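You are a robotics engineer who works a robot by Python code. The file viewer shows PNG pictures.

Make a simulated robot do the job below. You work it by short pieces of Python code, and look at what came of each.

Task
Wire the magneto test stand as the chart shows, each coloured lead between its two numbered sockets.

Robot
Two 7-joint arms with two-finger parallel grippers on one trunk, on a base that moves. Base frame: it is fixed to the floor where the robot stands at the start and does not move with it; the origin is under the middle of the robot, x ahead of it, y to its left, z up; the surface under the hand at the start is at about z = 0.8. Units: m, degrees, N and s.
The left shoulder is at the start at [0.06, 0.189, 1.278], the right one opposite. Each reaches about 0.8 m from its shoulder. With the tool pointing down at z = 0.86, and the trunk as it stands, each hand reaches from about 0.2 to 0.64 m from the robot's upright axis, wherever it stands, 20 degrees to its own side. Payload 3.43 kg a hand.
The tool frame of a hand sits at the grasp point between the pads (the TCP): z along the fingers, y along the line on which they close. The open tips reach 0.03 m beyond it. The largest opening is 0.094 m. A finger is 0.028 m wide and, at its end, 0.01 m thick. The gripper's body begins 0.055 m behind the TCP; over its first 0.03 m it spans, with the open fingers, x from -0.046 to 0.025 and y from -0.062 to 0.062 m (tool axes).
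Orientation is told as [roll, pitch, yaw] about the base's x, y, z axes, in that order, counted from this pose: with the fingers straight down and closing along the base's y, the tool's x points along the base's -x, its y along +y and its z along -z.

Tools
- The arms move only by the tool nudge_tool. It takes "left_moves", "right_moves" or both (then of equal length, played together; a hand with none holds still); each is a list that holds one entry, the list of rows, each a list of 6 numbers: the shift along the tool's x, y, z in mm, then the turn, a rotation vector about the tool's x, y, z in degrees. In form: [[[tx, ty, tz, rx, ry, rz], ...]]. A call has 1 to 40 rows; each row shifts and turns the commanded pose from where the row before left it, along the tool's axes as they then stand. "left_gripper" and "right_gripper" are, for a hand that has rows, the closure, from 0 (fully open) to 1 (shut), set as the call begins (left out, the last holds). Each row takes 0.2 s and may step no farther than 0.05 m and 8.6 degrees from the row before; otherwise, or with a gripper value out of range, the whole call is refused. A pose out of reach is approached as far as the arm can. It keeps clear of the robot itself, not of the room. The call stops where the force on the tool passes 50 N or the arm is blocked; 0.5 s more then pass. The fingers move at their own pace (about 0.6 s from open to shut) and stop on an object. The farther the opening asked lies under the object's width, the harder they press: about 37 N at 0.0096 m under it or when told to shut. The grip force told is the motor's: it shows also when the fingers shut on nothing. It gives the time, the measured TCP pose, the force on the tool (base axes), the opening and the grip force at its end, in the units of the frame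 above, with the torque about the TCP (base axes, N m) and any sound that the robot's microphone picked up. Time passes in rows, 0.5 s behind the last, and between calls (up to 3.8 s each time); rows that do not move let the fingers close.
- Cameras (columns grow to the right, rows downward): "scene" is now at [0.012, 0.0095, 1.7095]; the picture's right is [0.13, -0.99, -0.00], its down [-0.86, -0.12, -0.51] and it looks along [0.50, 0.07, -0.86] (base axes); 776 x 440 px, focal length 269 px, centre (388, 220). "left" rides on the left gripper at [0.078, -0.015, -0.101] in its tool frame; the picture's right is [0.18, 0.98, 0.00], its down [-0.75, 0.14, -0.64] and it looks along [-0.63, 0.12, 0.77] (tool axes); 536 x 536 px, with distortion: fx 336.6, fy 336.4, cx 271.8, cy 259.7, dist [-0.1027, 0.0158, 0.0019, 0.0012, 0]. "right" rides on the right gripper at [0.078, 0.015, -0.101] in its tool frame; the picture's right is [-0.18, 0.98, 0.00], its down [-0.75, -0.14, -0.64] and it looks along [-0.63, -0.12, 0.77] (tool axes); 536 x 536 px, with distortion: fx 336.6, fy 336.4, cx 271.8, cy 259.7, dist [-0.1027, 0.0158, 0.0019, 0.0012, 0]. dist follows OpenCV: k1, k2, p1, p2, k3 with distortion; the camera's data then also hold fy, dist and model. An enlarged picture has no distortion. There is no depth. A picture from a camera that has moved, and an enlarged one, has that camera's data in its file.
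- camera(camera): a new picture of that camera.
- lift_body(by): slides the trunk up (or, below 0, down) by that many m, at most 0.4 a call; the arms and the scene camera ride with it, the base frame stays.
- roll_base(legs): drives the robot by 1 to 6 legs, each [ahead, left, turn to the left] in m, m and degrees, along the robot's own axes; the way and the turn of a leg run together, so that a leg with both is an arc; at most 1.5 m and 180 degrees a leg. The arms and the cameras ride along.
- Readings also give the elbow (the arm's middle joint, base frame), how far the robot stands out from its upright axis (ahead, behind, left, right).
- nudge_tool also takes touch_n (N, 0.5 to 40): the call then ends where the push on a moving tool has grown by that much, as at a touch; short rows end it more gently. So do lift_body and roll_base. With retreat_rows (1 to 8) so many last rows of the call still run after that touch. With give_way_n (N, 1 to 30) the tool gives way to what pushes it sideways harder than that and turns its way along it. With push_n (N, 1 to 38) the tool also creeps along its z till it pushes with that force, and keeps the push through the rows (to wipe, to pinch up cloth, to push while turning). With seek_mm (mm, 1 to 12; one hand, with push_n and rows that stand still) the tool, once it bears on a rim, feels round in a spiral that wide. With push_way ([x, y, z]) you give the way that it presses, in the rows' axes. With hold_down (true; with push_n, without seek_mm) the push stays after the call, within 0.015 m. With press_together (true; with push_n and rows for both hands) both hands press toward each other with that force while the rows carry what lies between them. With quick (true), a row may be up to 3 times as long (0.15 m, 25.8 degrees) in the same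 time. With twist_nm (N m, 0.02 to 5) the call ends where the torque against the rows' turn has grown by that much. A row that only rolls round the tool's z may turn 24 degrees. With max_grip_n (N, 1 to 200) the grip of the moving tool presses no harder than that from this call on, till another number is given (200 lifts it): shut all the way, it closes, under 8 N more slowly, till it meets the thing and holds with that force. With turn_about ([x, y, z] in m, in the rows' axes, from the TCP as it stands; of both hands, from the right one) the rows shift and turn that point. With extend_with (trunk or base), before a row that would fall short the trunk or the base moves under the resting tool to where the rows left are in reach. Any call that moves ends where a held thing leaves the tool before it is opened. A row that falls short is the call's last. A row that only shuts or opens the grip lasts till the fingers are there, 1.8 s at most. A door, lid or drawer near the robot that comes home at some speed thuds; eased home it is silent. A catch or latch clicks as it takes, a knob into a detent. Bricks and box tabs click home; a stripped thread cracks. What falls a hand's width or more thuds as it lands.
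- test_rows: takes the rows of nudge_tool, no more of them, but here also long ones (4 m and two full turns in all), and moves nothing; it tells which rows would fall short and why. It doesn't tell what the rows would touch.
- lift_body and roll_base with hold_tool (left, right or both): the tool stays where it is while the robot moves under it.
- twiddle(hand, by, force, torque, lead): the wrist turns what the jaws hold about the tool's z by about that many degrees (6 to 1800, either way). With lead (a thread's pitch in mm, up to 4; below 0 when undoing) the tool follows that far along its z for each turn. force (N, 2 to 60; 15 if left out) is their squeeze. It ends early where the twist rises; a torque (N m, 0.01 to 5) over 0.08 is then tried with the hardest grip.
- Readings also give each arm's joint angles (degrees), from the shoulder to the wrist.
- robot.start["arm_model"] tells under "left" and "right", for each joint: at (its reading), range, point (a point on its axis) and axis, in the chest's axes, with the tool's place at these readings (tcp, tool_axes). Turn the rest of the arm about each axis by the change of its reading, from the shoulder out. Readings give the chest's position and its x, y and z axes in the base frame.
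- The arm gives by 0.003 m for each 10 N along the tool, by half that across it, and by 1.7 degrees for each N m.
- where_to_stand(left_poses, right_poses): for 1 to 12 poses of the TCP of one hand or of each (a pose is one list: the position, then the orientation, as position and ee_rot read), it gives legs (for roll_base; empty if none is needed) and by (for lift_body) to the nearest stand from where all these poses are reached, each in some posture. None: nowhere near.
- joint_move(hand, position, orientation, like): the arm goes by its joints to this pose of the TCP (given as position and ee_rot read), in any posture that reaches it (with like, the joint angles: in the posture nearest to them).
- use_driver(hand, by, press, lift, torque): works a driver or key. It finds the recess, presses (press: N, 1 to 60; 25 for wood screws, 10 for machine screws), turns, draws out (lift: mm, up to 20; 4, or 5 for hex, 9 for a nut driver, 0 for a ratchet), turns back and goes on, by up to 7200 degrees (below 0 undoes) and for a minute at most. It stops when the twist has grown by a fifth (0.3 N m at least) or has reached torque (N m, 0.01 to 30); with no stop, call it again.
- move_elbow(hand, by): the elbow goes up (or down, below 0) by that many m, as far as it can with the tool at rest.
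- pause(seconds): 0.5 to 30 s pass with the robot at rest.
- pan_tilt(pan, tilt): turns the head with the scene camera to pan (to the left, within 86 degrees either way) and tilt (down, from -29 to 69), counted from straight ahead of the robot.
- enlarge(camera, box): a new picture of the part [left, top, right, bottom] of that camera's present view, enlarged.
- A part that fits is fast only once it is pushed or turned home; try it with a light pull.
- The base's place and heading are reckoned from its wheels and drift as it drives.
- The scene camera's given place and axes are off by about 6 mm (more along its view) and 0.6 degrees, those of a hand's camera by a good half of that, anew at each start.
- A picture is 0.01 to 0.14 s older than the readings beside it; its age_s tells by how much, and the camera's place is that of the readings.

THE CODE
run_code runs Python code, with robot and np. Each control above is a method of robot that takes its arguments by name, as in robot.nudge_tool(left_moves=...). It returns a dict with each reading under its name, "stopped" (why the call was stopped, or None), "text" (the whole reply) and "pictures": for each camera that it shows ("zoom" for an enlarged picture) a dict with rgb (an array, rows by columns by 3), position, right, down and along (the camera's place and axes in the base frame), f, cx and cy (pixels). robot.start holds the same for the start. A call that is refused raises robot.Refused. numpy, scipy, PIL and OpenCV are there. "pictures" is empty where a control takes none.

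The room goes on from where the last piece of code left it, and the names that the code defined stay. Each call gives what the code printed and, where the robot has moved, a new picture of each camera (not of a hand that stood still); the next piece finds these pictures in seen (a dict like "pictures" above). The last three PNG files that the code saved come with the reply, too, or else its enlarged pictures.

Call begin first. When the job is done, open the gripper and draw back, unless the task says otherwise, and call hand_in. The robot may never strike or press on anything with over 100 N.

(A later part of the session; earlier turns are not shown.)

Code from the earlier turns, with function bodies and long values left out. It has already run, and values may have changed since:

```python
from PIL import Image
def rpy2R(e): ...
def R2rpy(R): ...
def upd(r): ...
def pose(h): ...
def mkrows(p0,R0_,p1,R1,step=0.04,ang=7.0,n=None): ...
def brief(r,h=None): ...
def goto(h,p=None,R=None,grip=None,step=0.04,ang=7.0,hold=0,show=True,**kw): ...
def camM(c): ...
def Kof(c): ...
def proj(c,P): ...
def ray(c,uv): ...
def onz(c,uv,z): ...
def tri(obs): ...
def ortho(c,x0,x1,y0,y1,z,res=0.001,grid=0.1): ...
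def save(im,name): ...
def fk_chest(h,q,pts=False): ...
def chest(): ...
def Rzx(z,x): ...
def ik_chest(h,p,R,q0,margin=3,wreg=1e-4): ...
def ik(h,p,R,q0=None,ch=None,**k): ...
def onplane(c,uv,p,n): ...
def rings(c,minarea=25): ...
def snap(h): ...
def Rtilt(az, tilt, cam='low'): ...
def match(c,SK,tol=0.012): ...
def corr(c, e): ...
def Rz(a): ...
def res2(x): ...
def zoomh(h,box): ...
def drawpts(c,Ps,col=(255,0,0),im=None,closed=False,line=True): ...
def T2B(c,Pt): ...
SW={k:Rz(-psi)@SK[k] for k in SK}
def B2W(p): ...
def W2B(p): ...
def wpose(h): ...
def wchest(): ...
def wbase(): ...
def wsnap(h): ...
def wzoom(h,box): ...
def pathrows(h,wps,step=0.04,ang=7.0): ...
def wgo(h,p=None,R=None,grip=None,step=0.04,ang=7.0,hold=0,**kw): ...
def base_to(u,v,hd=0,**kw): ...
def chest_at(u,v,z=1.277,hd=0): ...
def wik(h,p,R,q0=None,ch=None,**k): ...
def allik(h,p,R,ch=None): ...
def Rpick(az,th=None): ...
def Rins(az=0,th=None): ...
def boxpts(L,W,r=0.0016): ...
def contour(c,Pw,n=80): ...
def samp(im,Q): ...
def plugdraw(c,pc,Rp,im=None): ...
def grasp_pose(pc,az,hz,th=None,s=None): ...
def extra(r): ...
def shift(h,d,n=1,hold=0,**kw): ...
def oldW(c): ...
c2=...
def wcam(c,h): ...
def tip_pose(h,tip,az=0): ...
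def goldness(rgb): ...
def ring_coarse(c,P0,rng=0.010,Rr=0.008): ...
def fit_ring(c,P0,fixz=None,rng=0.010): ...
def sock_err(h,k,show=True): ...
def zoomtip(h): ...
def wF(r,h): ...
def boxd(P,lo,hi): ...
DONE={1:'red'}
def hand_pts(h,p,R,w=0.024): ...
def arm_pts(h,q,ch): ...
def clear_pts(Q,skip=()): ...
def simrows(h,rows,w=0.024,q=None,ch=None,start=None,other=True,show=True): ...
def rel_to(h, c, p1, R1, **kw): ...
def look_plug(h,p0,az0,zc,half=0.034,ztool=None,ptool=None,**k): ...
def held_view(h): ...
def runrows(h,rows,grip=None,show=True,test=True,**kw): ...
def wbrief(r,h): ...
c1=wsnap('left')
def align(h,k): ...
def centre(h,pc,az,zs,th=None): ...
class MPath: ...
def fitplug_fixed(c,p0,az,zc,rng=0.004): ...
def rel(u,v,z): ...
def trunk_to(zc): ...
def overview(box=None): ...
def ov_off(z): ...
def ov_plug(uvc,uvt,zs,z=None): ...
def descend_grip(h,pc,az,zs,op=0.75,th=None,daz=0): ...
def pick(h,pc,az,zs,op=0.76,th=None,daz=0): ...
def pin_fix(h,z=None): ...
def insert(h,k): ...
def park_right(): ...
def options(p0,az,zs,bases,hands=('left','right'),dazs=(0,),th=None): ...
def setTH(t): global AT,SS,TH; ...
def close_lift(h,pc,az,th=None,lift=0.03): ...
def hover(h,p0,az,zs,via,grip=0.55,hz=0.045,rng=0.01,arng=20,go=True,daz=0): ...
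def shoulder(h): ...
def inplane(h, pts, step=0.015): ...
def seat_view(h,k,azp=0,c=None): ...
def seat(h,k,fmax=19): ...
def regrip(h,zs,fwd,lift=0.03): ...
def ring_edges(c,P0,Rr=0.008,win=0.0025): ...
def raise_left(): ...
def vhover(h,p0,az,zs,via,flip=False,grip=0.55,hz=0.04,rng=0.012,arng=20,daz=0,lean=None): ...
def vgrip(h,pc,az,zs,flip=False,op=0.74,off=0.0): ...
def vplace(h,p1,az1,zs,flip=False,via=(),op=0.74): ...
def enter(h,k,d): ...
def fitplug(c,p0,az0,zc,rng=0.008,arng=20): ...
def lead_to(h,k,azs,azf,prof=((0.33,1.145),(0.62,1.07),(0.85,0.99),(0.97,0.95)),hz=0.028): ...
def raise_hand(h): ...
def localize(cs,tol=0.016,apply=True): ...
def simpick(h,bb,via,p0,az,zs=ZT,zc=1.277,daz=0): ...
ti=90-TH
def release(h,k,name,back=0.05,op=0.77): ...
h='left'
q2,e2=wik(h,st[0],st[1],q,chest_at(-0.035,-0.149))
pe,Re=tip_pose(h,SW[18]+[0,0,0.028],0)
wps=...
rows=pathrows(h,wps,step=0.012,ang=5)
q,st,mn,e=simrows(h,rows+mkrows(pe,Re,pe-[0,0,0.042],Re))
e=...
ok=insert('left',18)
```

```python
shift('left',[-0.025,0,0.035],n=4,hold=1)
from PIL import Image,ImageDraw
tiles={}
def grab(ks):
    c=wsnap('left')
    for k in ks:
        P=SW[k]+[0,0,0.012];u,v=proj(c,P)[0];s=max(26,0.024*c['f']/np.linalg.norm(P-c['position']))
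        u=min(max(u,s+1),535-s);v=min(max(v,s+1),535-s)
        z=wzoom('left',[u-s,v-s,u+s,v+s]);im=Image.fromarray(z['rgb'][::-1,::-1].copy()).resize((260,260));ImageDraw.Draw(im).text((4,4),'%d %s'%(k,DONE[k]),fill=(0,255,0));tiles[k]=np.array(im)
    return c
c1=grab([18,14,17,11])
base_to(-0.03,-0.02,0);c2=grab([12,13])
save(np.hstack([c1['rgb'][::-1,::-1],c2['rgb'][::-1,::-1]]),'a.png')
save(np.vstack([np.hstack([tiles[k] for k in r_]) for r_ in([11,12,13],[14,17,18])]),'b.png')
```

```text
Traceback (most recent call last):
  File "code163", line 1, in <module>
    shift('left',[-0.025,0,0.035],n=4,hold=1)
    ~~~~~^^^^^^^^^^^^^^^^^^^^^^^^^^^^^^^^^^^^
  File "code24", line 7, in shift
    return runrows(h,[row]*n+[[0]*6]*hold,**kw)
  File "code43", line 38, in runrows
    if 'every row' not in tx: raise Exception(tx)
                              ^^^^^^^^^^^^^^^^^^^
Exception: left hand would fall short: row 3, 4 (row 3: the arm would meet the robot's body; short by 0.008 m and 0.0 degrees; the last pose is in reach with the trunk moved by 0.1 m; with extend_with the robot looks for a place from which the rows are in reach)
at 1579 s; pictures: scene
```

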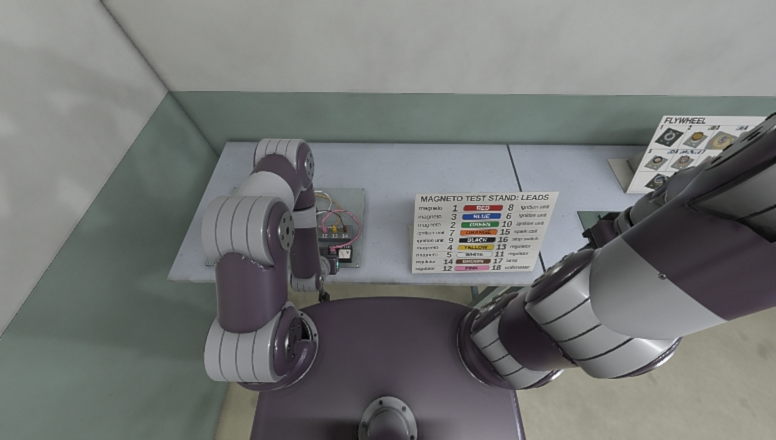

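```python
base_to(-0.045,-0.146,0);trunk_to(1.33);print(wpose('left')[0])
from PIL import Image,ImageDraw
tiles={}
def grab(ks):
    c=wsnap('left')
    for k in ks:
        P=SW[k]+[0,0,0.012];u,v=proj(c,P)[0];s=max(26,0.024*c['f']/np.linalg.norm(P-c['position']))
        u=min(max(u,s+1),535-s);v=min(max(v,s+1),535-s)
        z=wzoom('left',[u-s,v-s,u+s,v+s]);im=Image.fromarray(z['rgb'][::-1,::-1].copy()).resize((260,260));ImageDraw.Draw(im).text((4,4),'%d %s'%(k,DONE[k]),fill=(0,255,0));tiles[k]=np.array(im)
    return c
c1=grab([18,14,17,11])
base_to(-0.045,-0.02,0);c2=grab([12,13])
save(np.hstack([c1['rgb'][::-1,::-1],c2['rgb'][::-1,::-1]]),'a.png')
save(np.vstack([np.hstack([tiles[k] for k in r_]) for r_ in([11,12,13],[14,17,18])]),'b.png')
```

```text
base [-0.049 -0.145  0.295] None
trunk 1.331 None
[0.2848 0.0391 0.9772]
base [-0.047 -0.022  0.295] None
at 1584 s; pictures: scene, right, left, a.png, b.png
```

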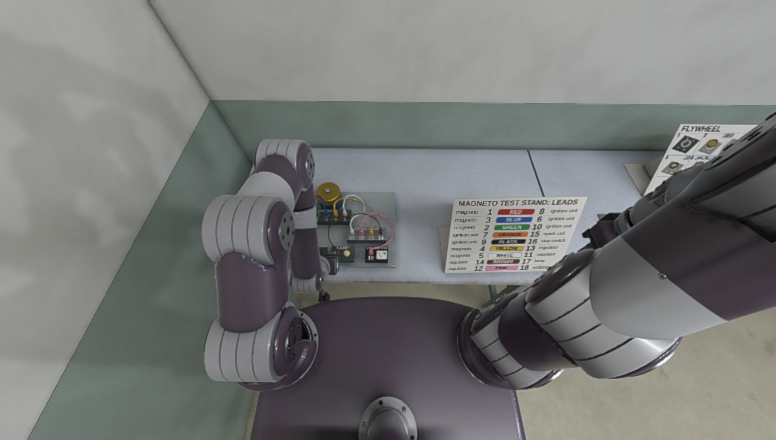

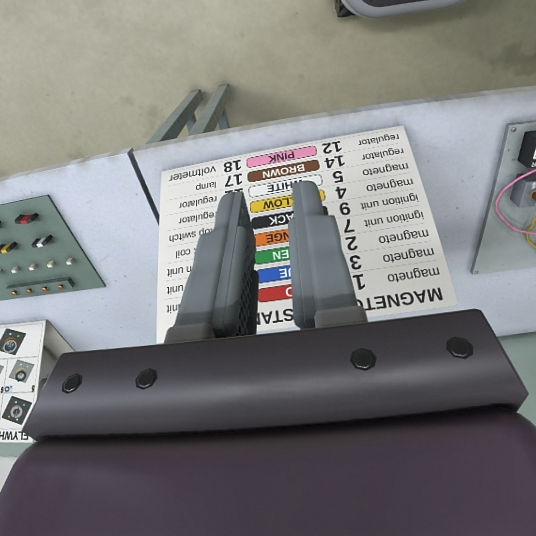

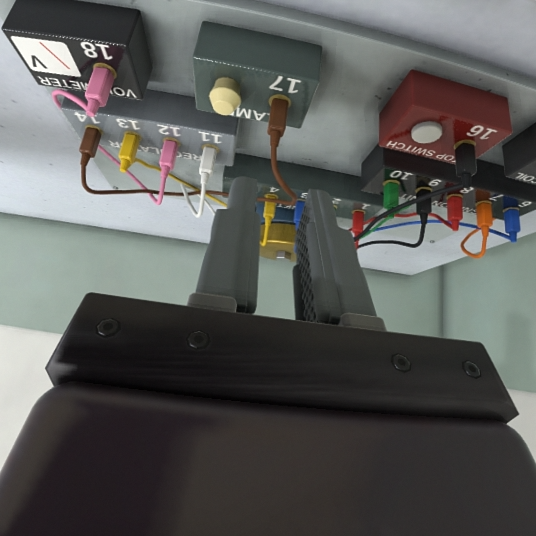

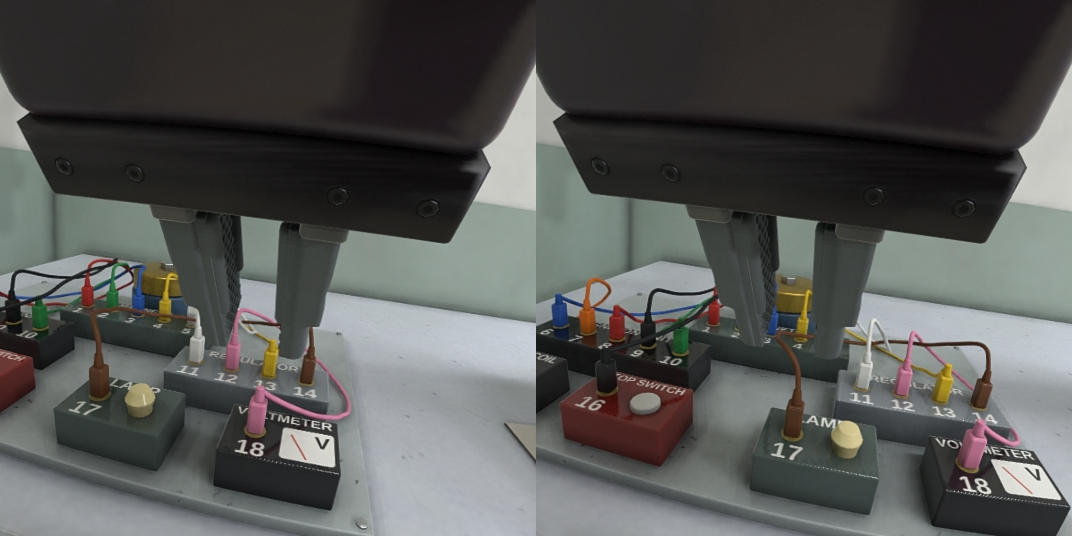

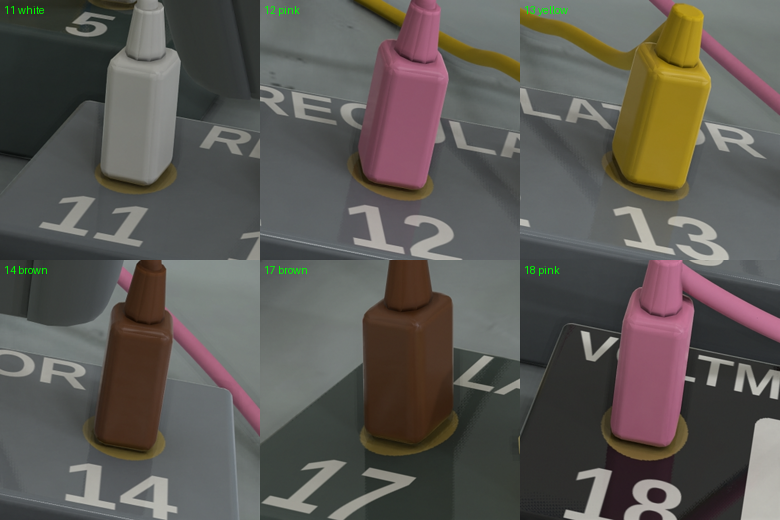

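```python
base_to(-0.045,0.17,0);c3=grab([1,2,3,4,5,6,7,8,9,10,15,16])
save(c3['rgb'][::-1,::-1].copy(),'a.png')
save(np.vstack([np.hstack([tiles[k] for k in r_]) for r_ in([1,2,3,4],[5,6,7,8],[9,10,15,16])]),'b.png')
```

```text
base [-0.038  0.172  0.395] None
at 1586 s; pictures: scene, right, left, a.png, b.png
```

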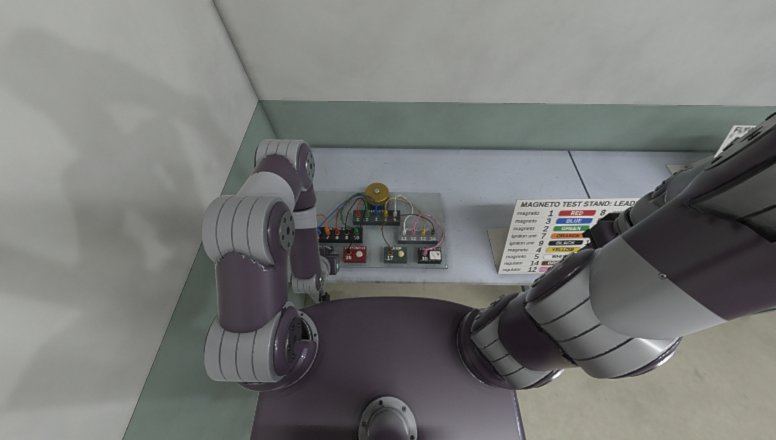

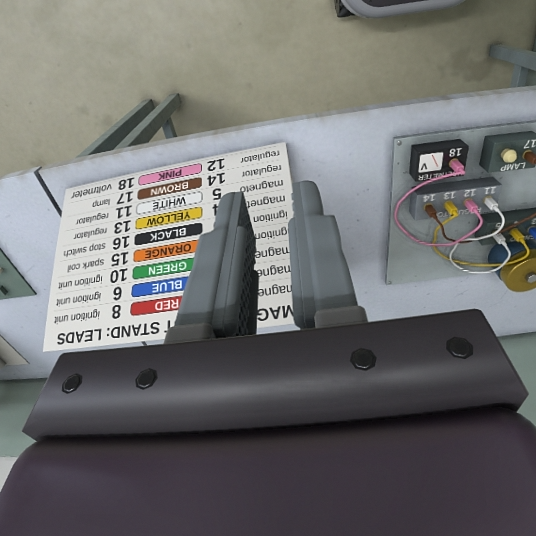

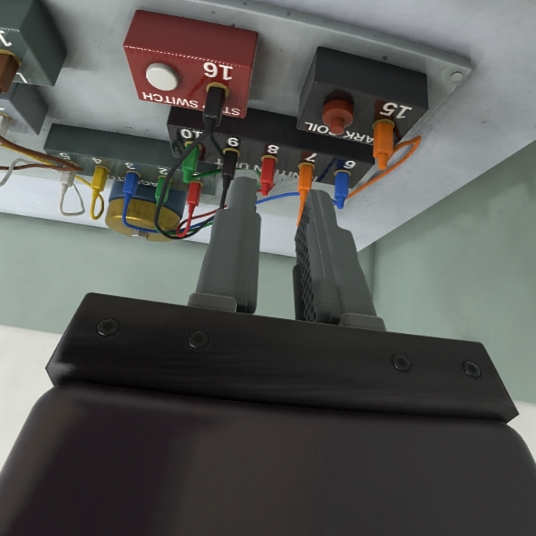

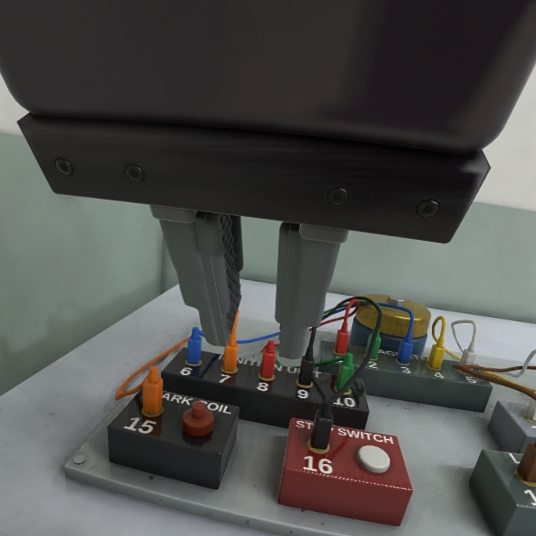

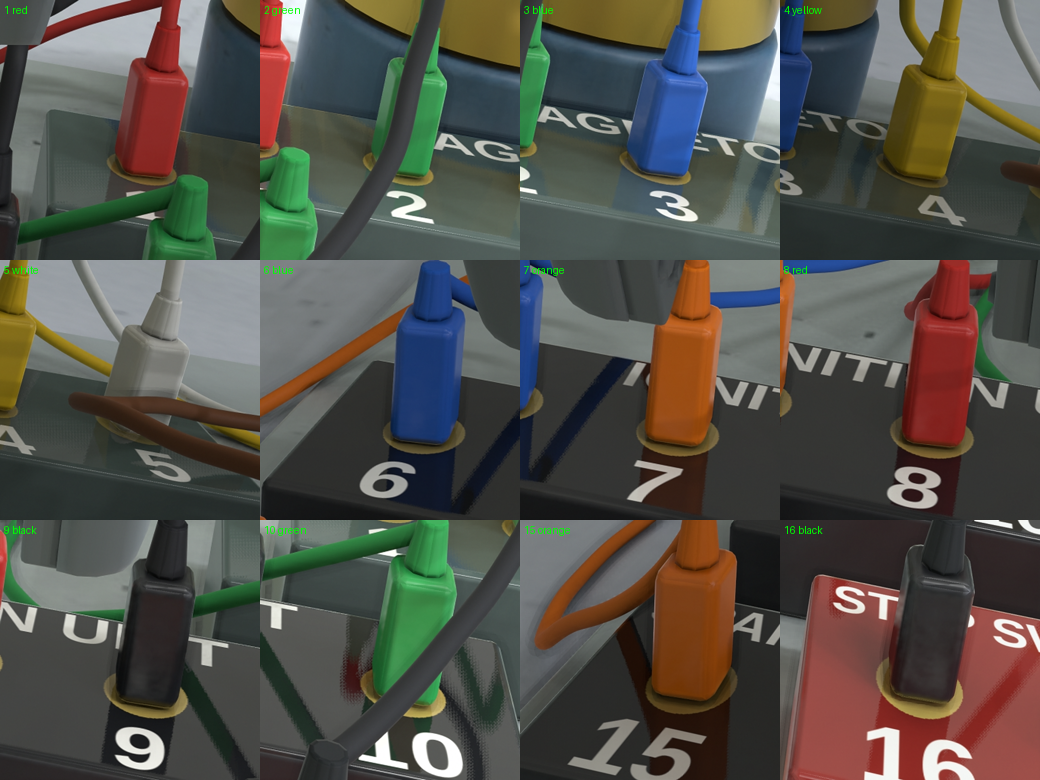

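```python
base_to(-0.045,-0.02,0)
raise_hand('left')
zc=wchest()[0][2]
rows=pathrows('left',[(rel(0.32,0.25,zc-0.075),Rtilt(0,0)),(rel(0.2,0.38,zc-0.075),Rtilt(0,0))]);simrows('left',rows);runrows('left',rows)
r=upd(robot.nudge_tool(left_moves=[[[0]*6]*4],right_moves=[[[0]*6]*4],left_gripper=0,right_gripper=0))
base_to(-0.02,-0.08,0)
r=upd(robot.pause(seconds=4));print(r['left_width'],r['right_width'],wpose('left')[0],wpose('right')[0],extra(r))
z=overview([[0.3,0.55,0.8],[0.3,-0.1,0.8],[0.68,0.55,0.9],[0.68,-0.1,0.9]]);save(z['rgb'],'a.png')
z=overview([[0.29,-0.2,0.8],[0.29,-0.68,0.8],[0.46,-0.2,1.07],[0.46,-0.68,1.07]]);save(z['rgb'],'b.png')
```

```text
base [-0.049 -0.014  0.395] None
sim left err 0.0 q [ 54  -1   4 137   0  40 -54] wrist rng [  0  20 -54] [ 0 40 -4] {'arm': 247, 'p17': 255, 'wallL': 260, 'k17': 267, 'p16': 273}
left [ 149.1  365.7 1254.1] [ 0.1  0.3 -0.3] F [ 0.3  0.1 -0.3] w 0.0217 J [ 54   2   0 140   0  39 -54] | 
base [-0.019 -0.081  0.095] None
0.0941 0.0938 [0.1782 0.2983 1.2536] [ 0.1942 -0.4861  1.2571] []
at 1601 s; pictures: scene, right, left, a.png, b.png
```

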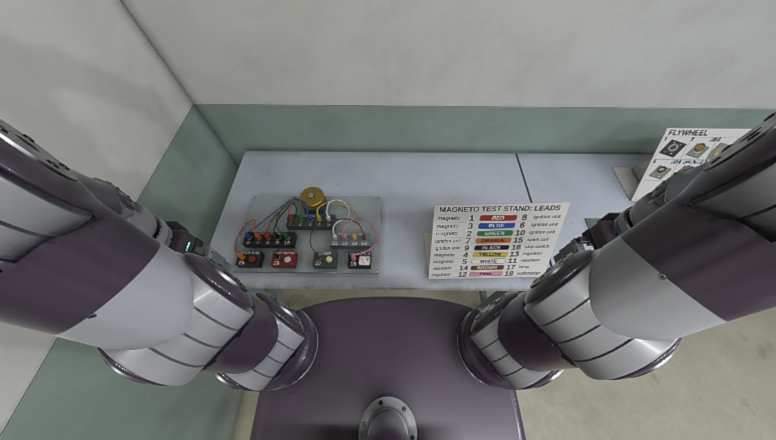

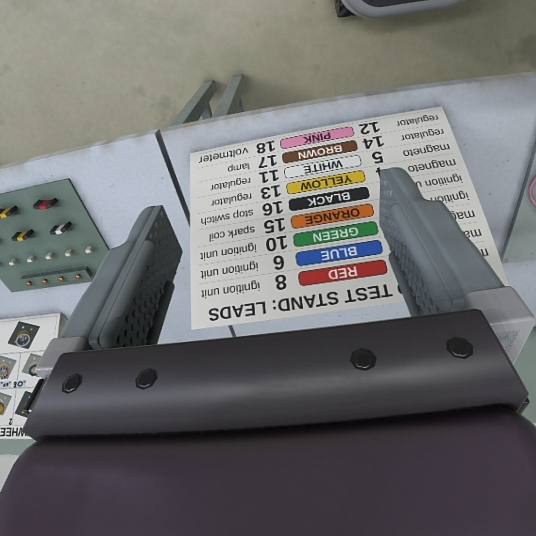

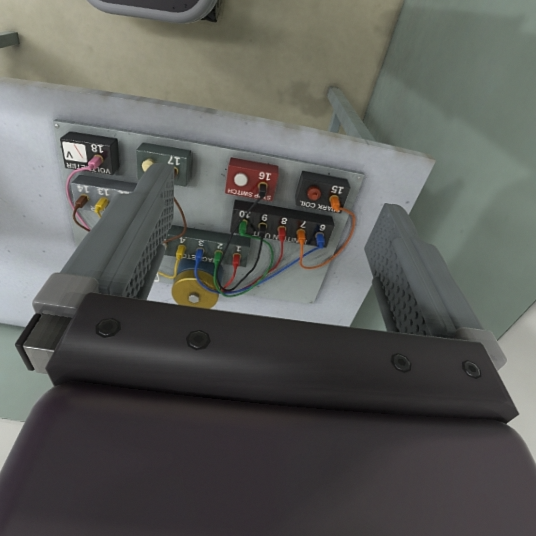

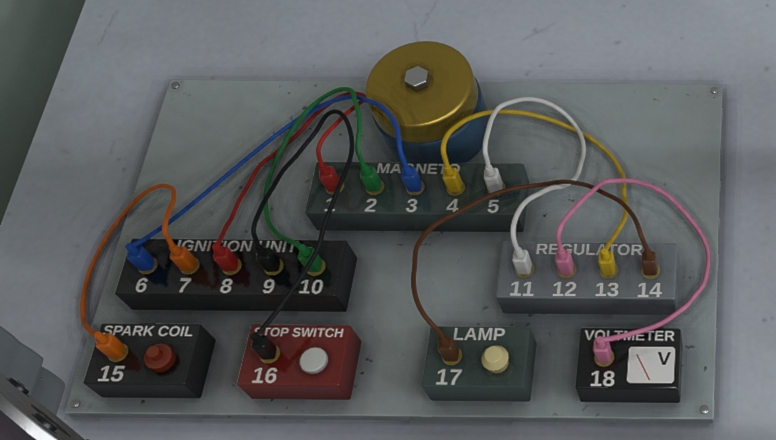

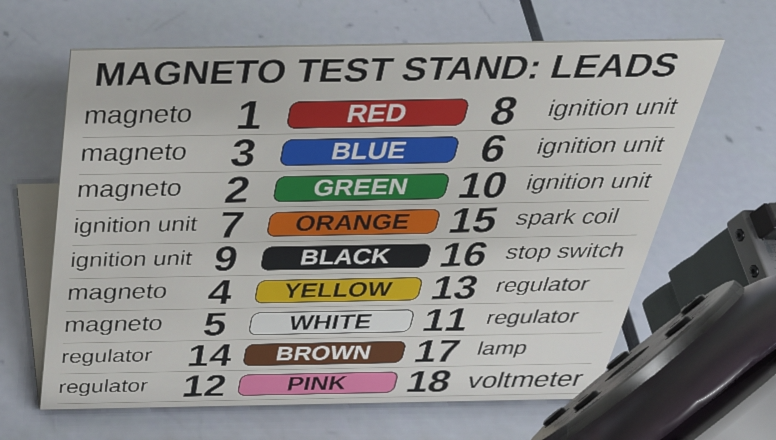

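Request:
hand_in()

```text
Handed in.
```

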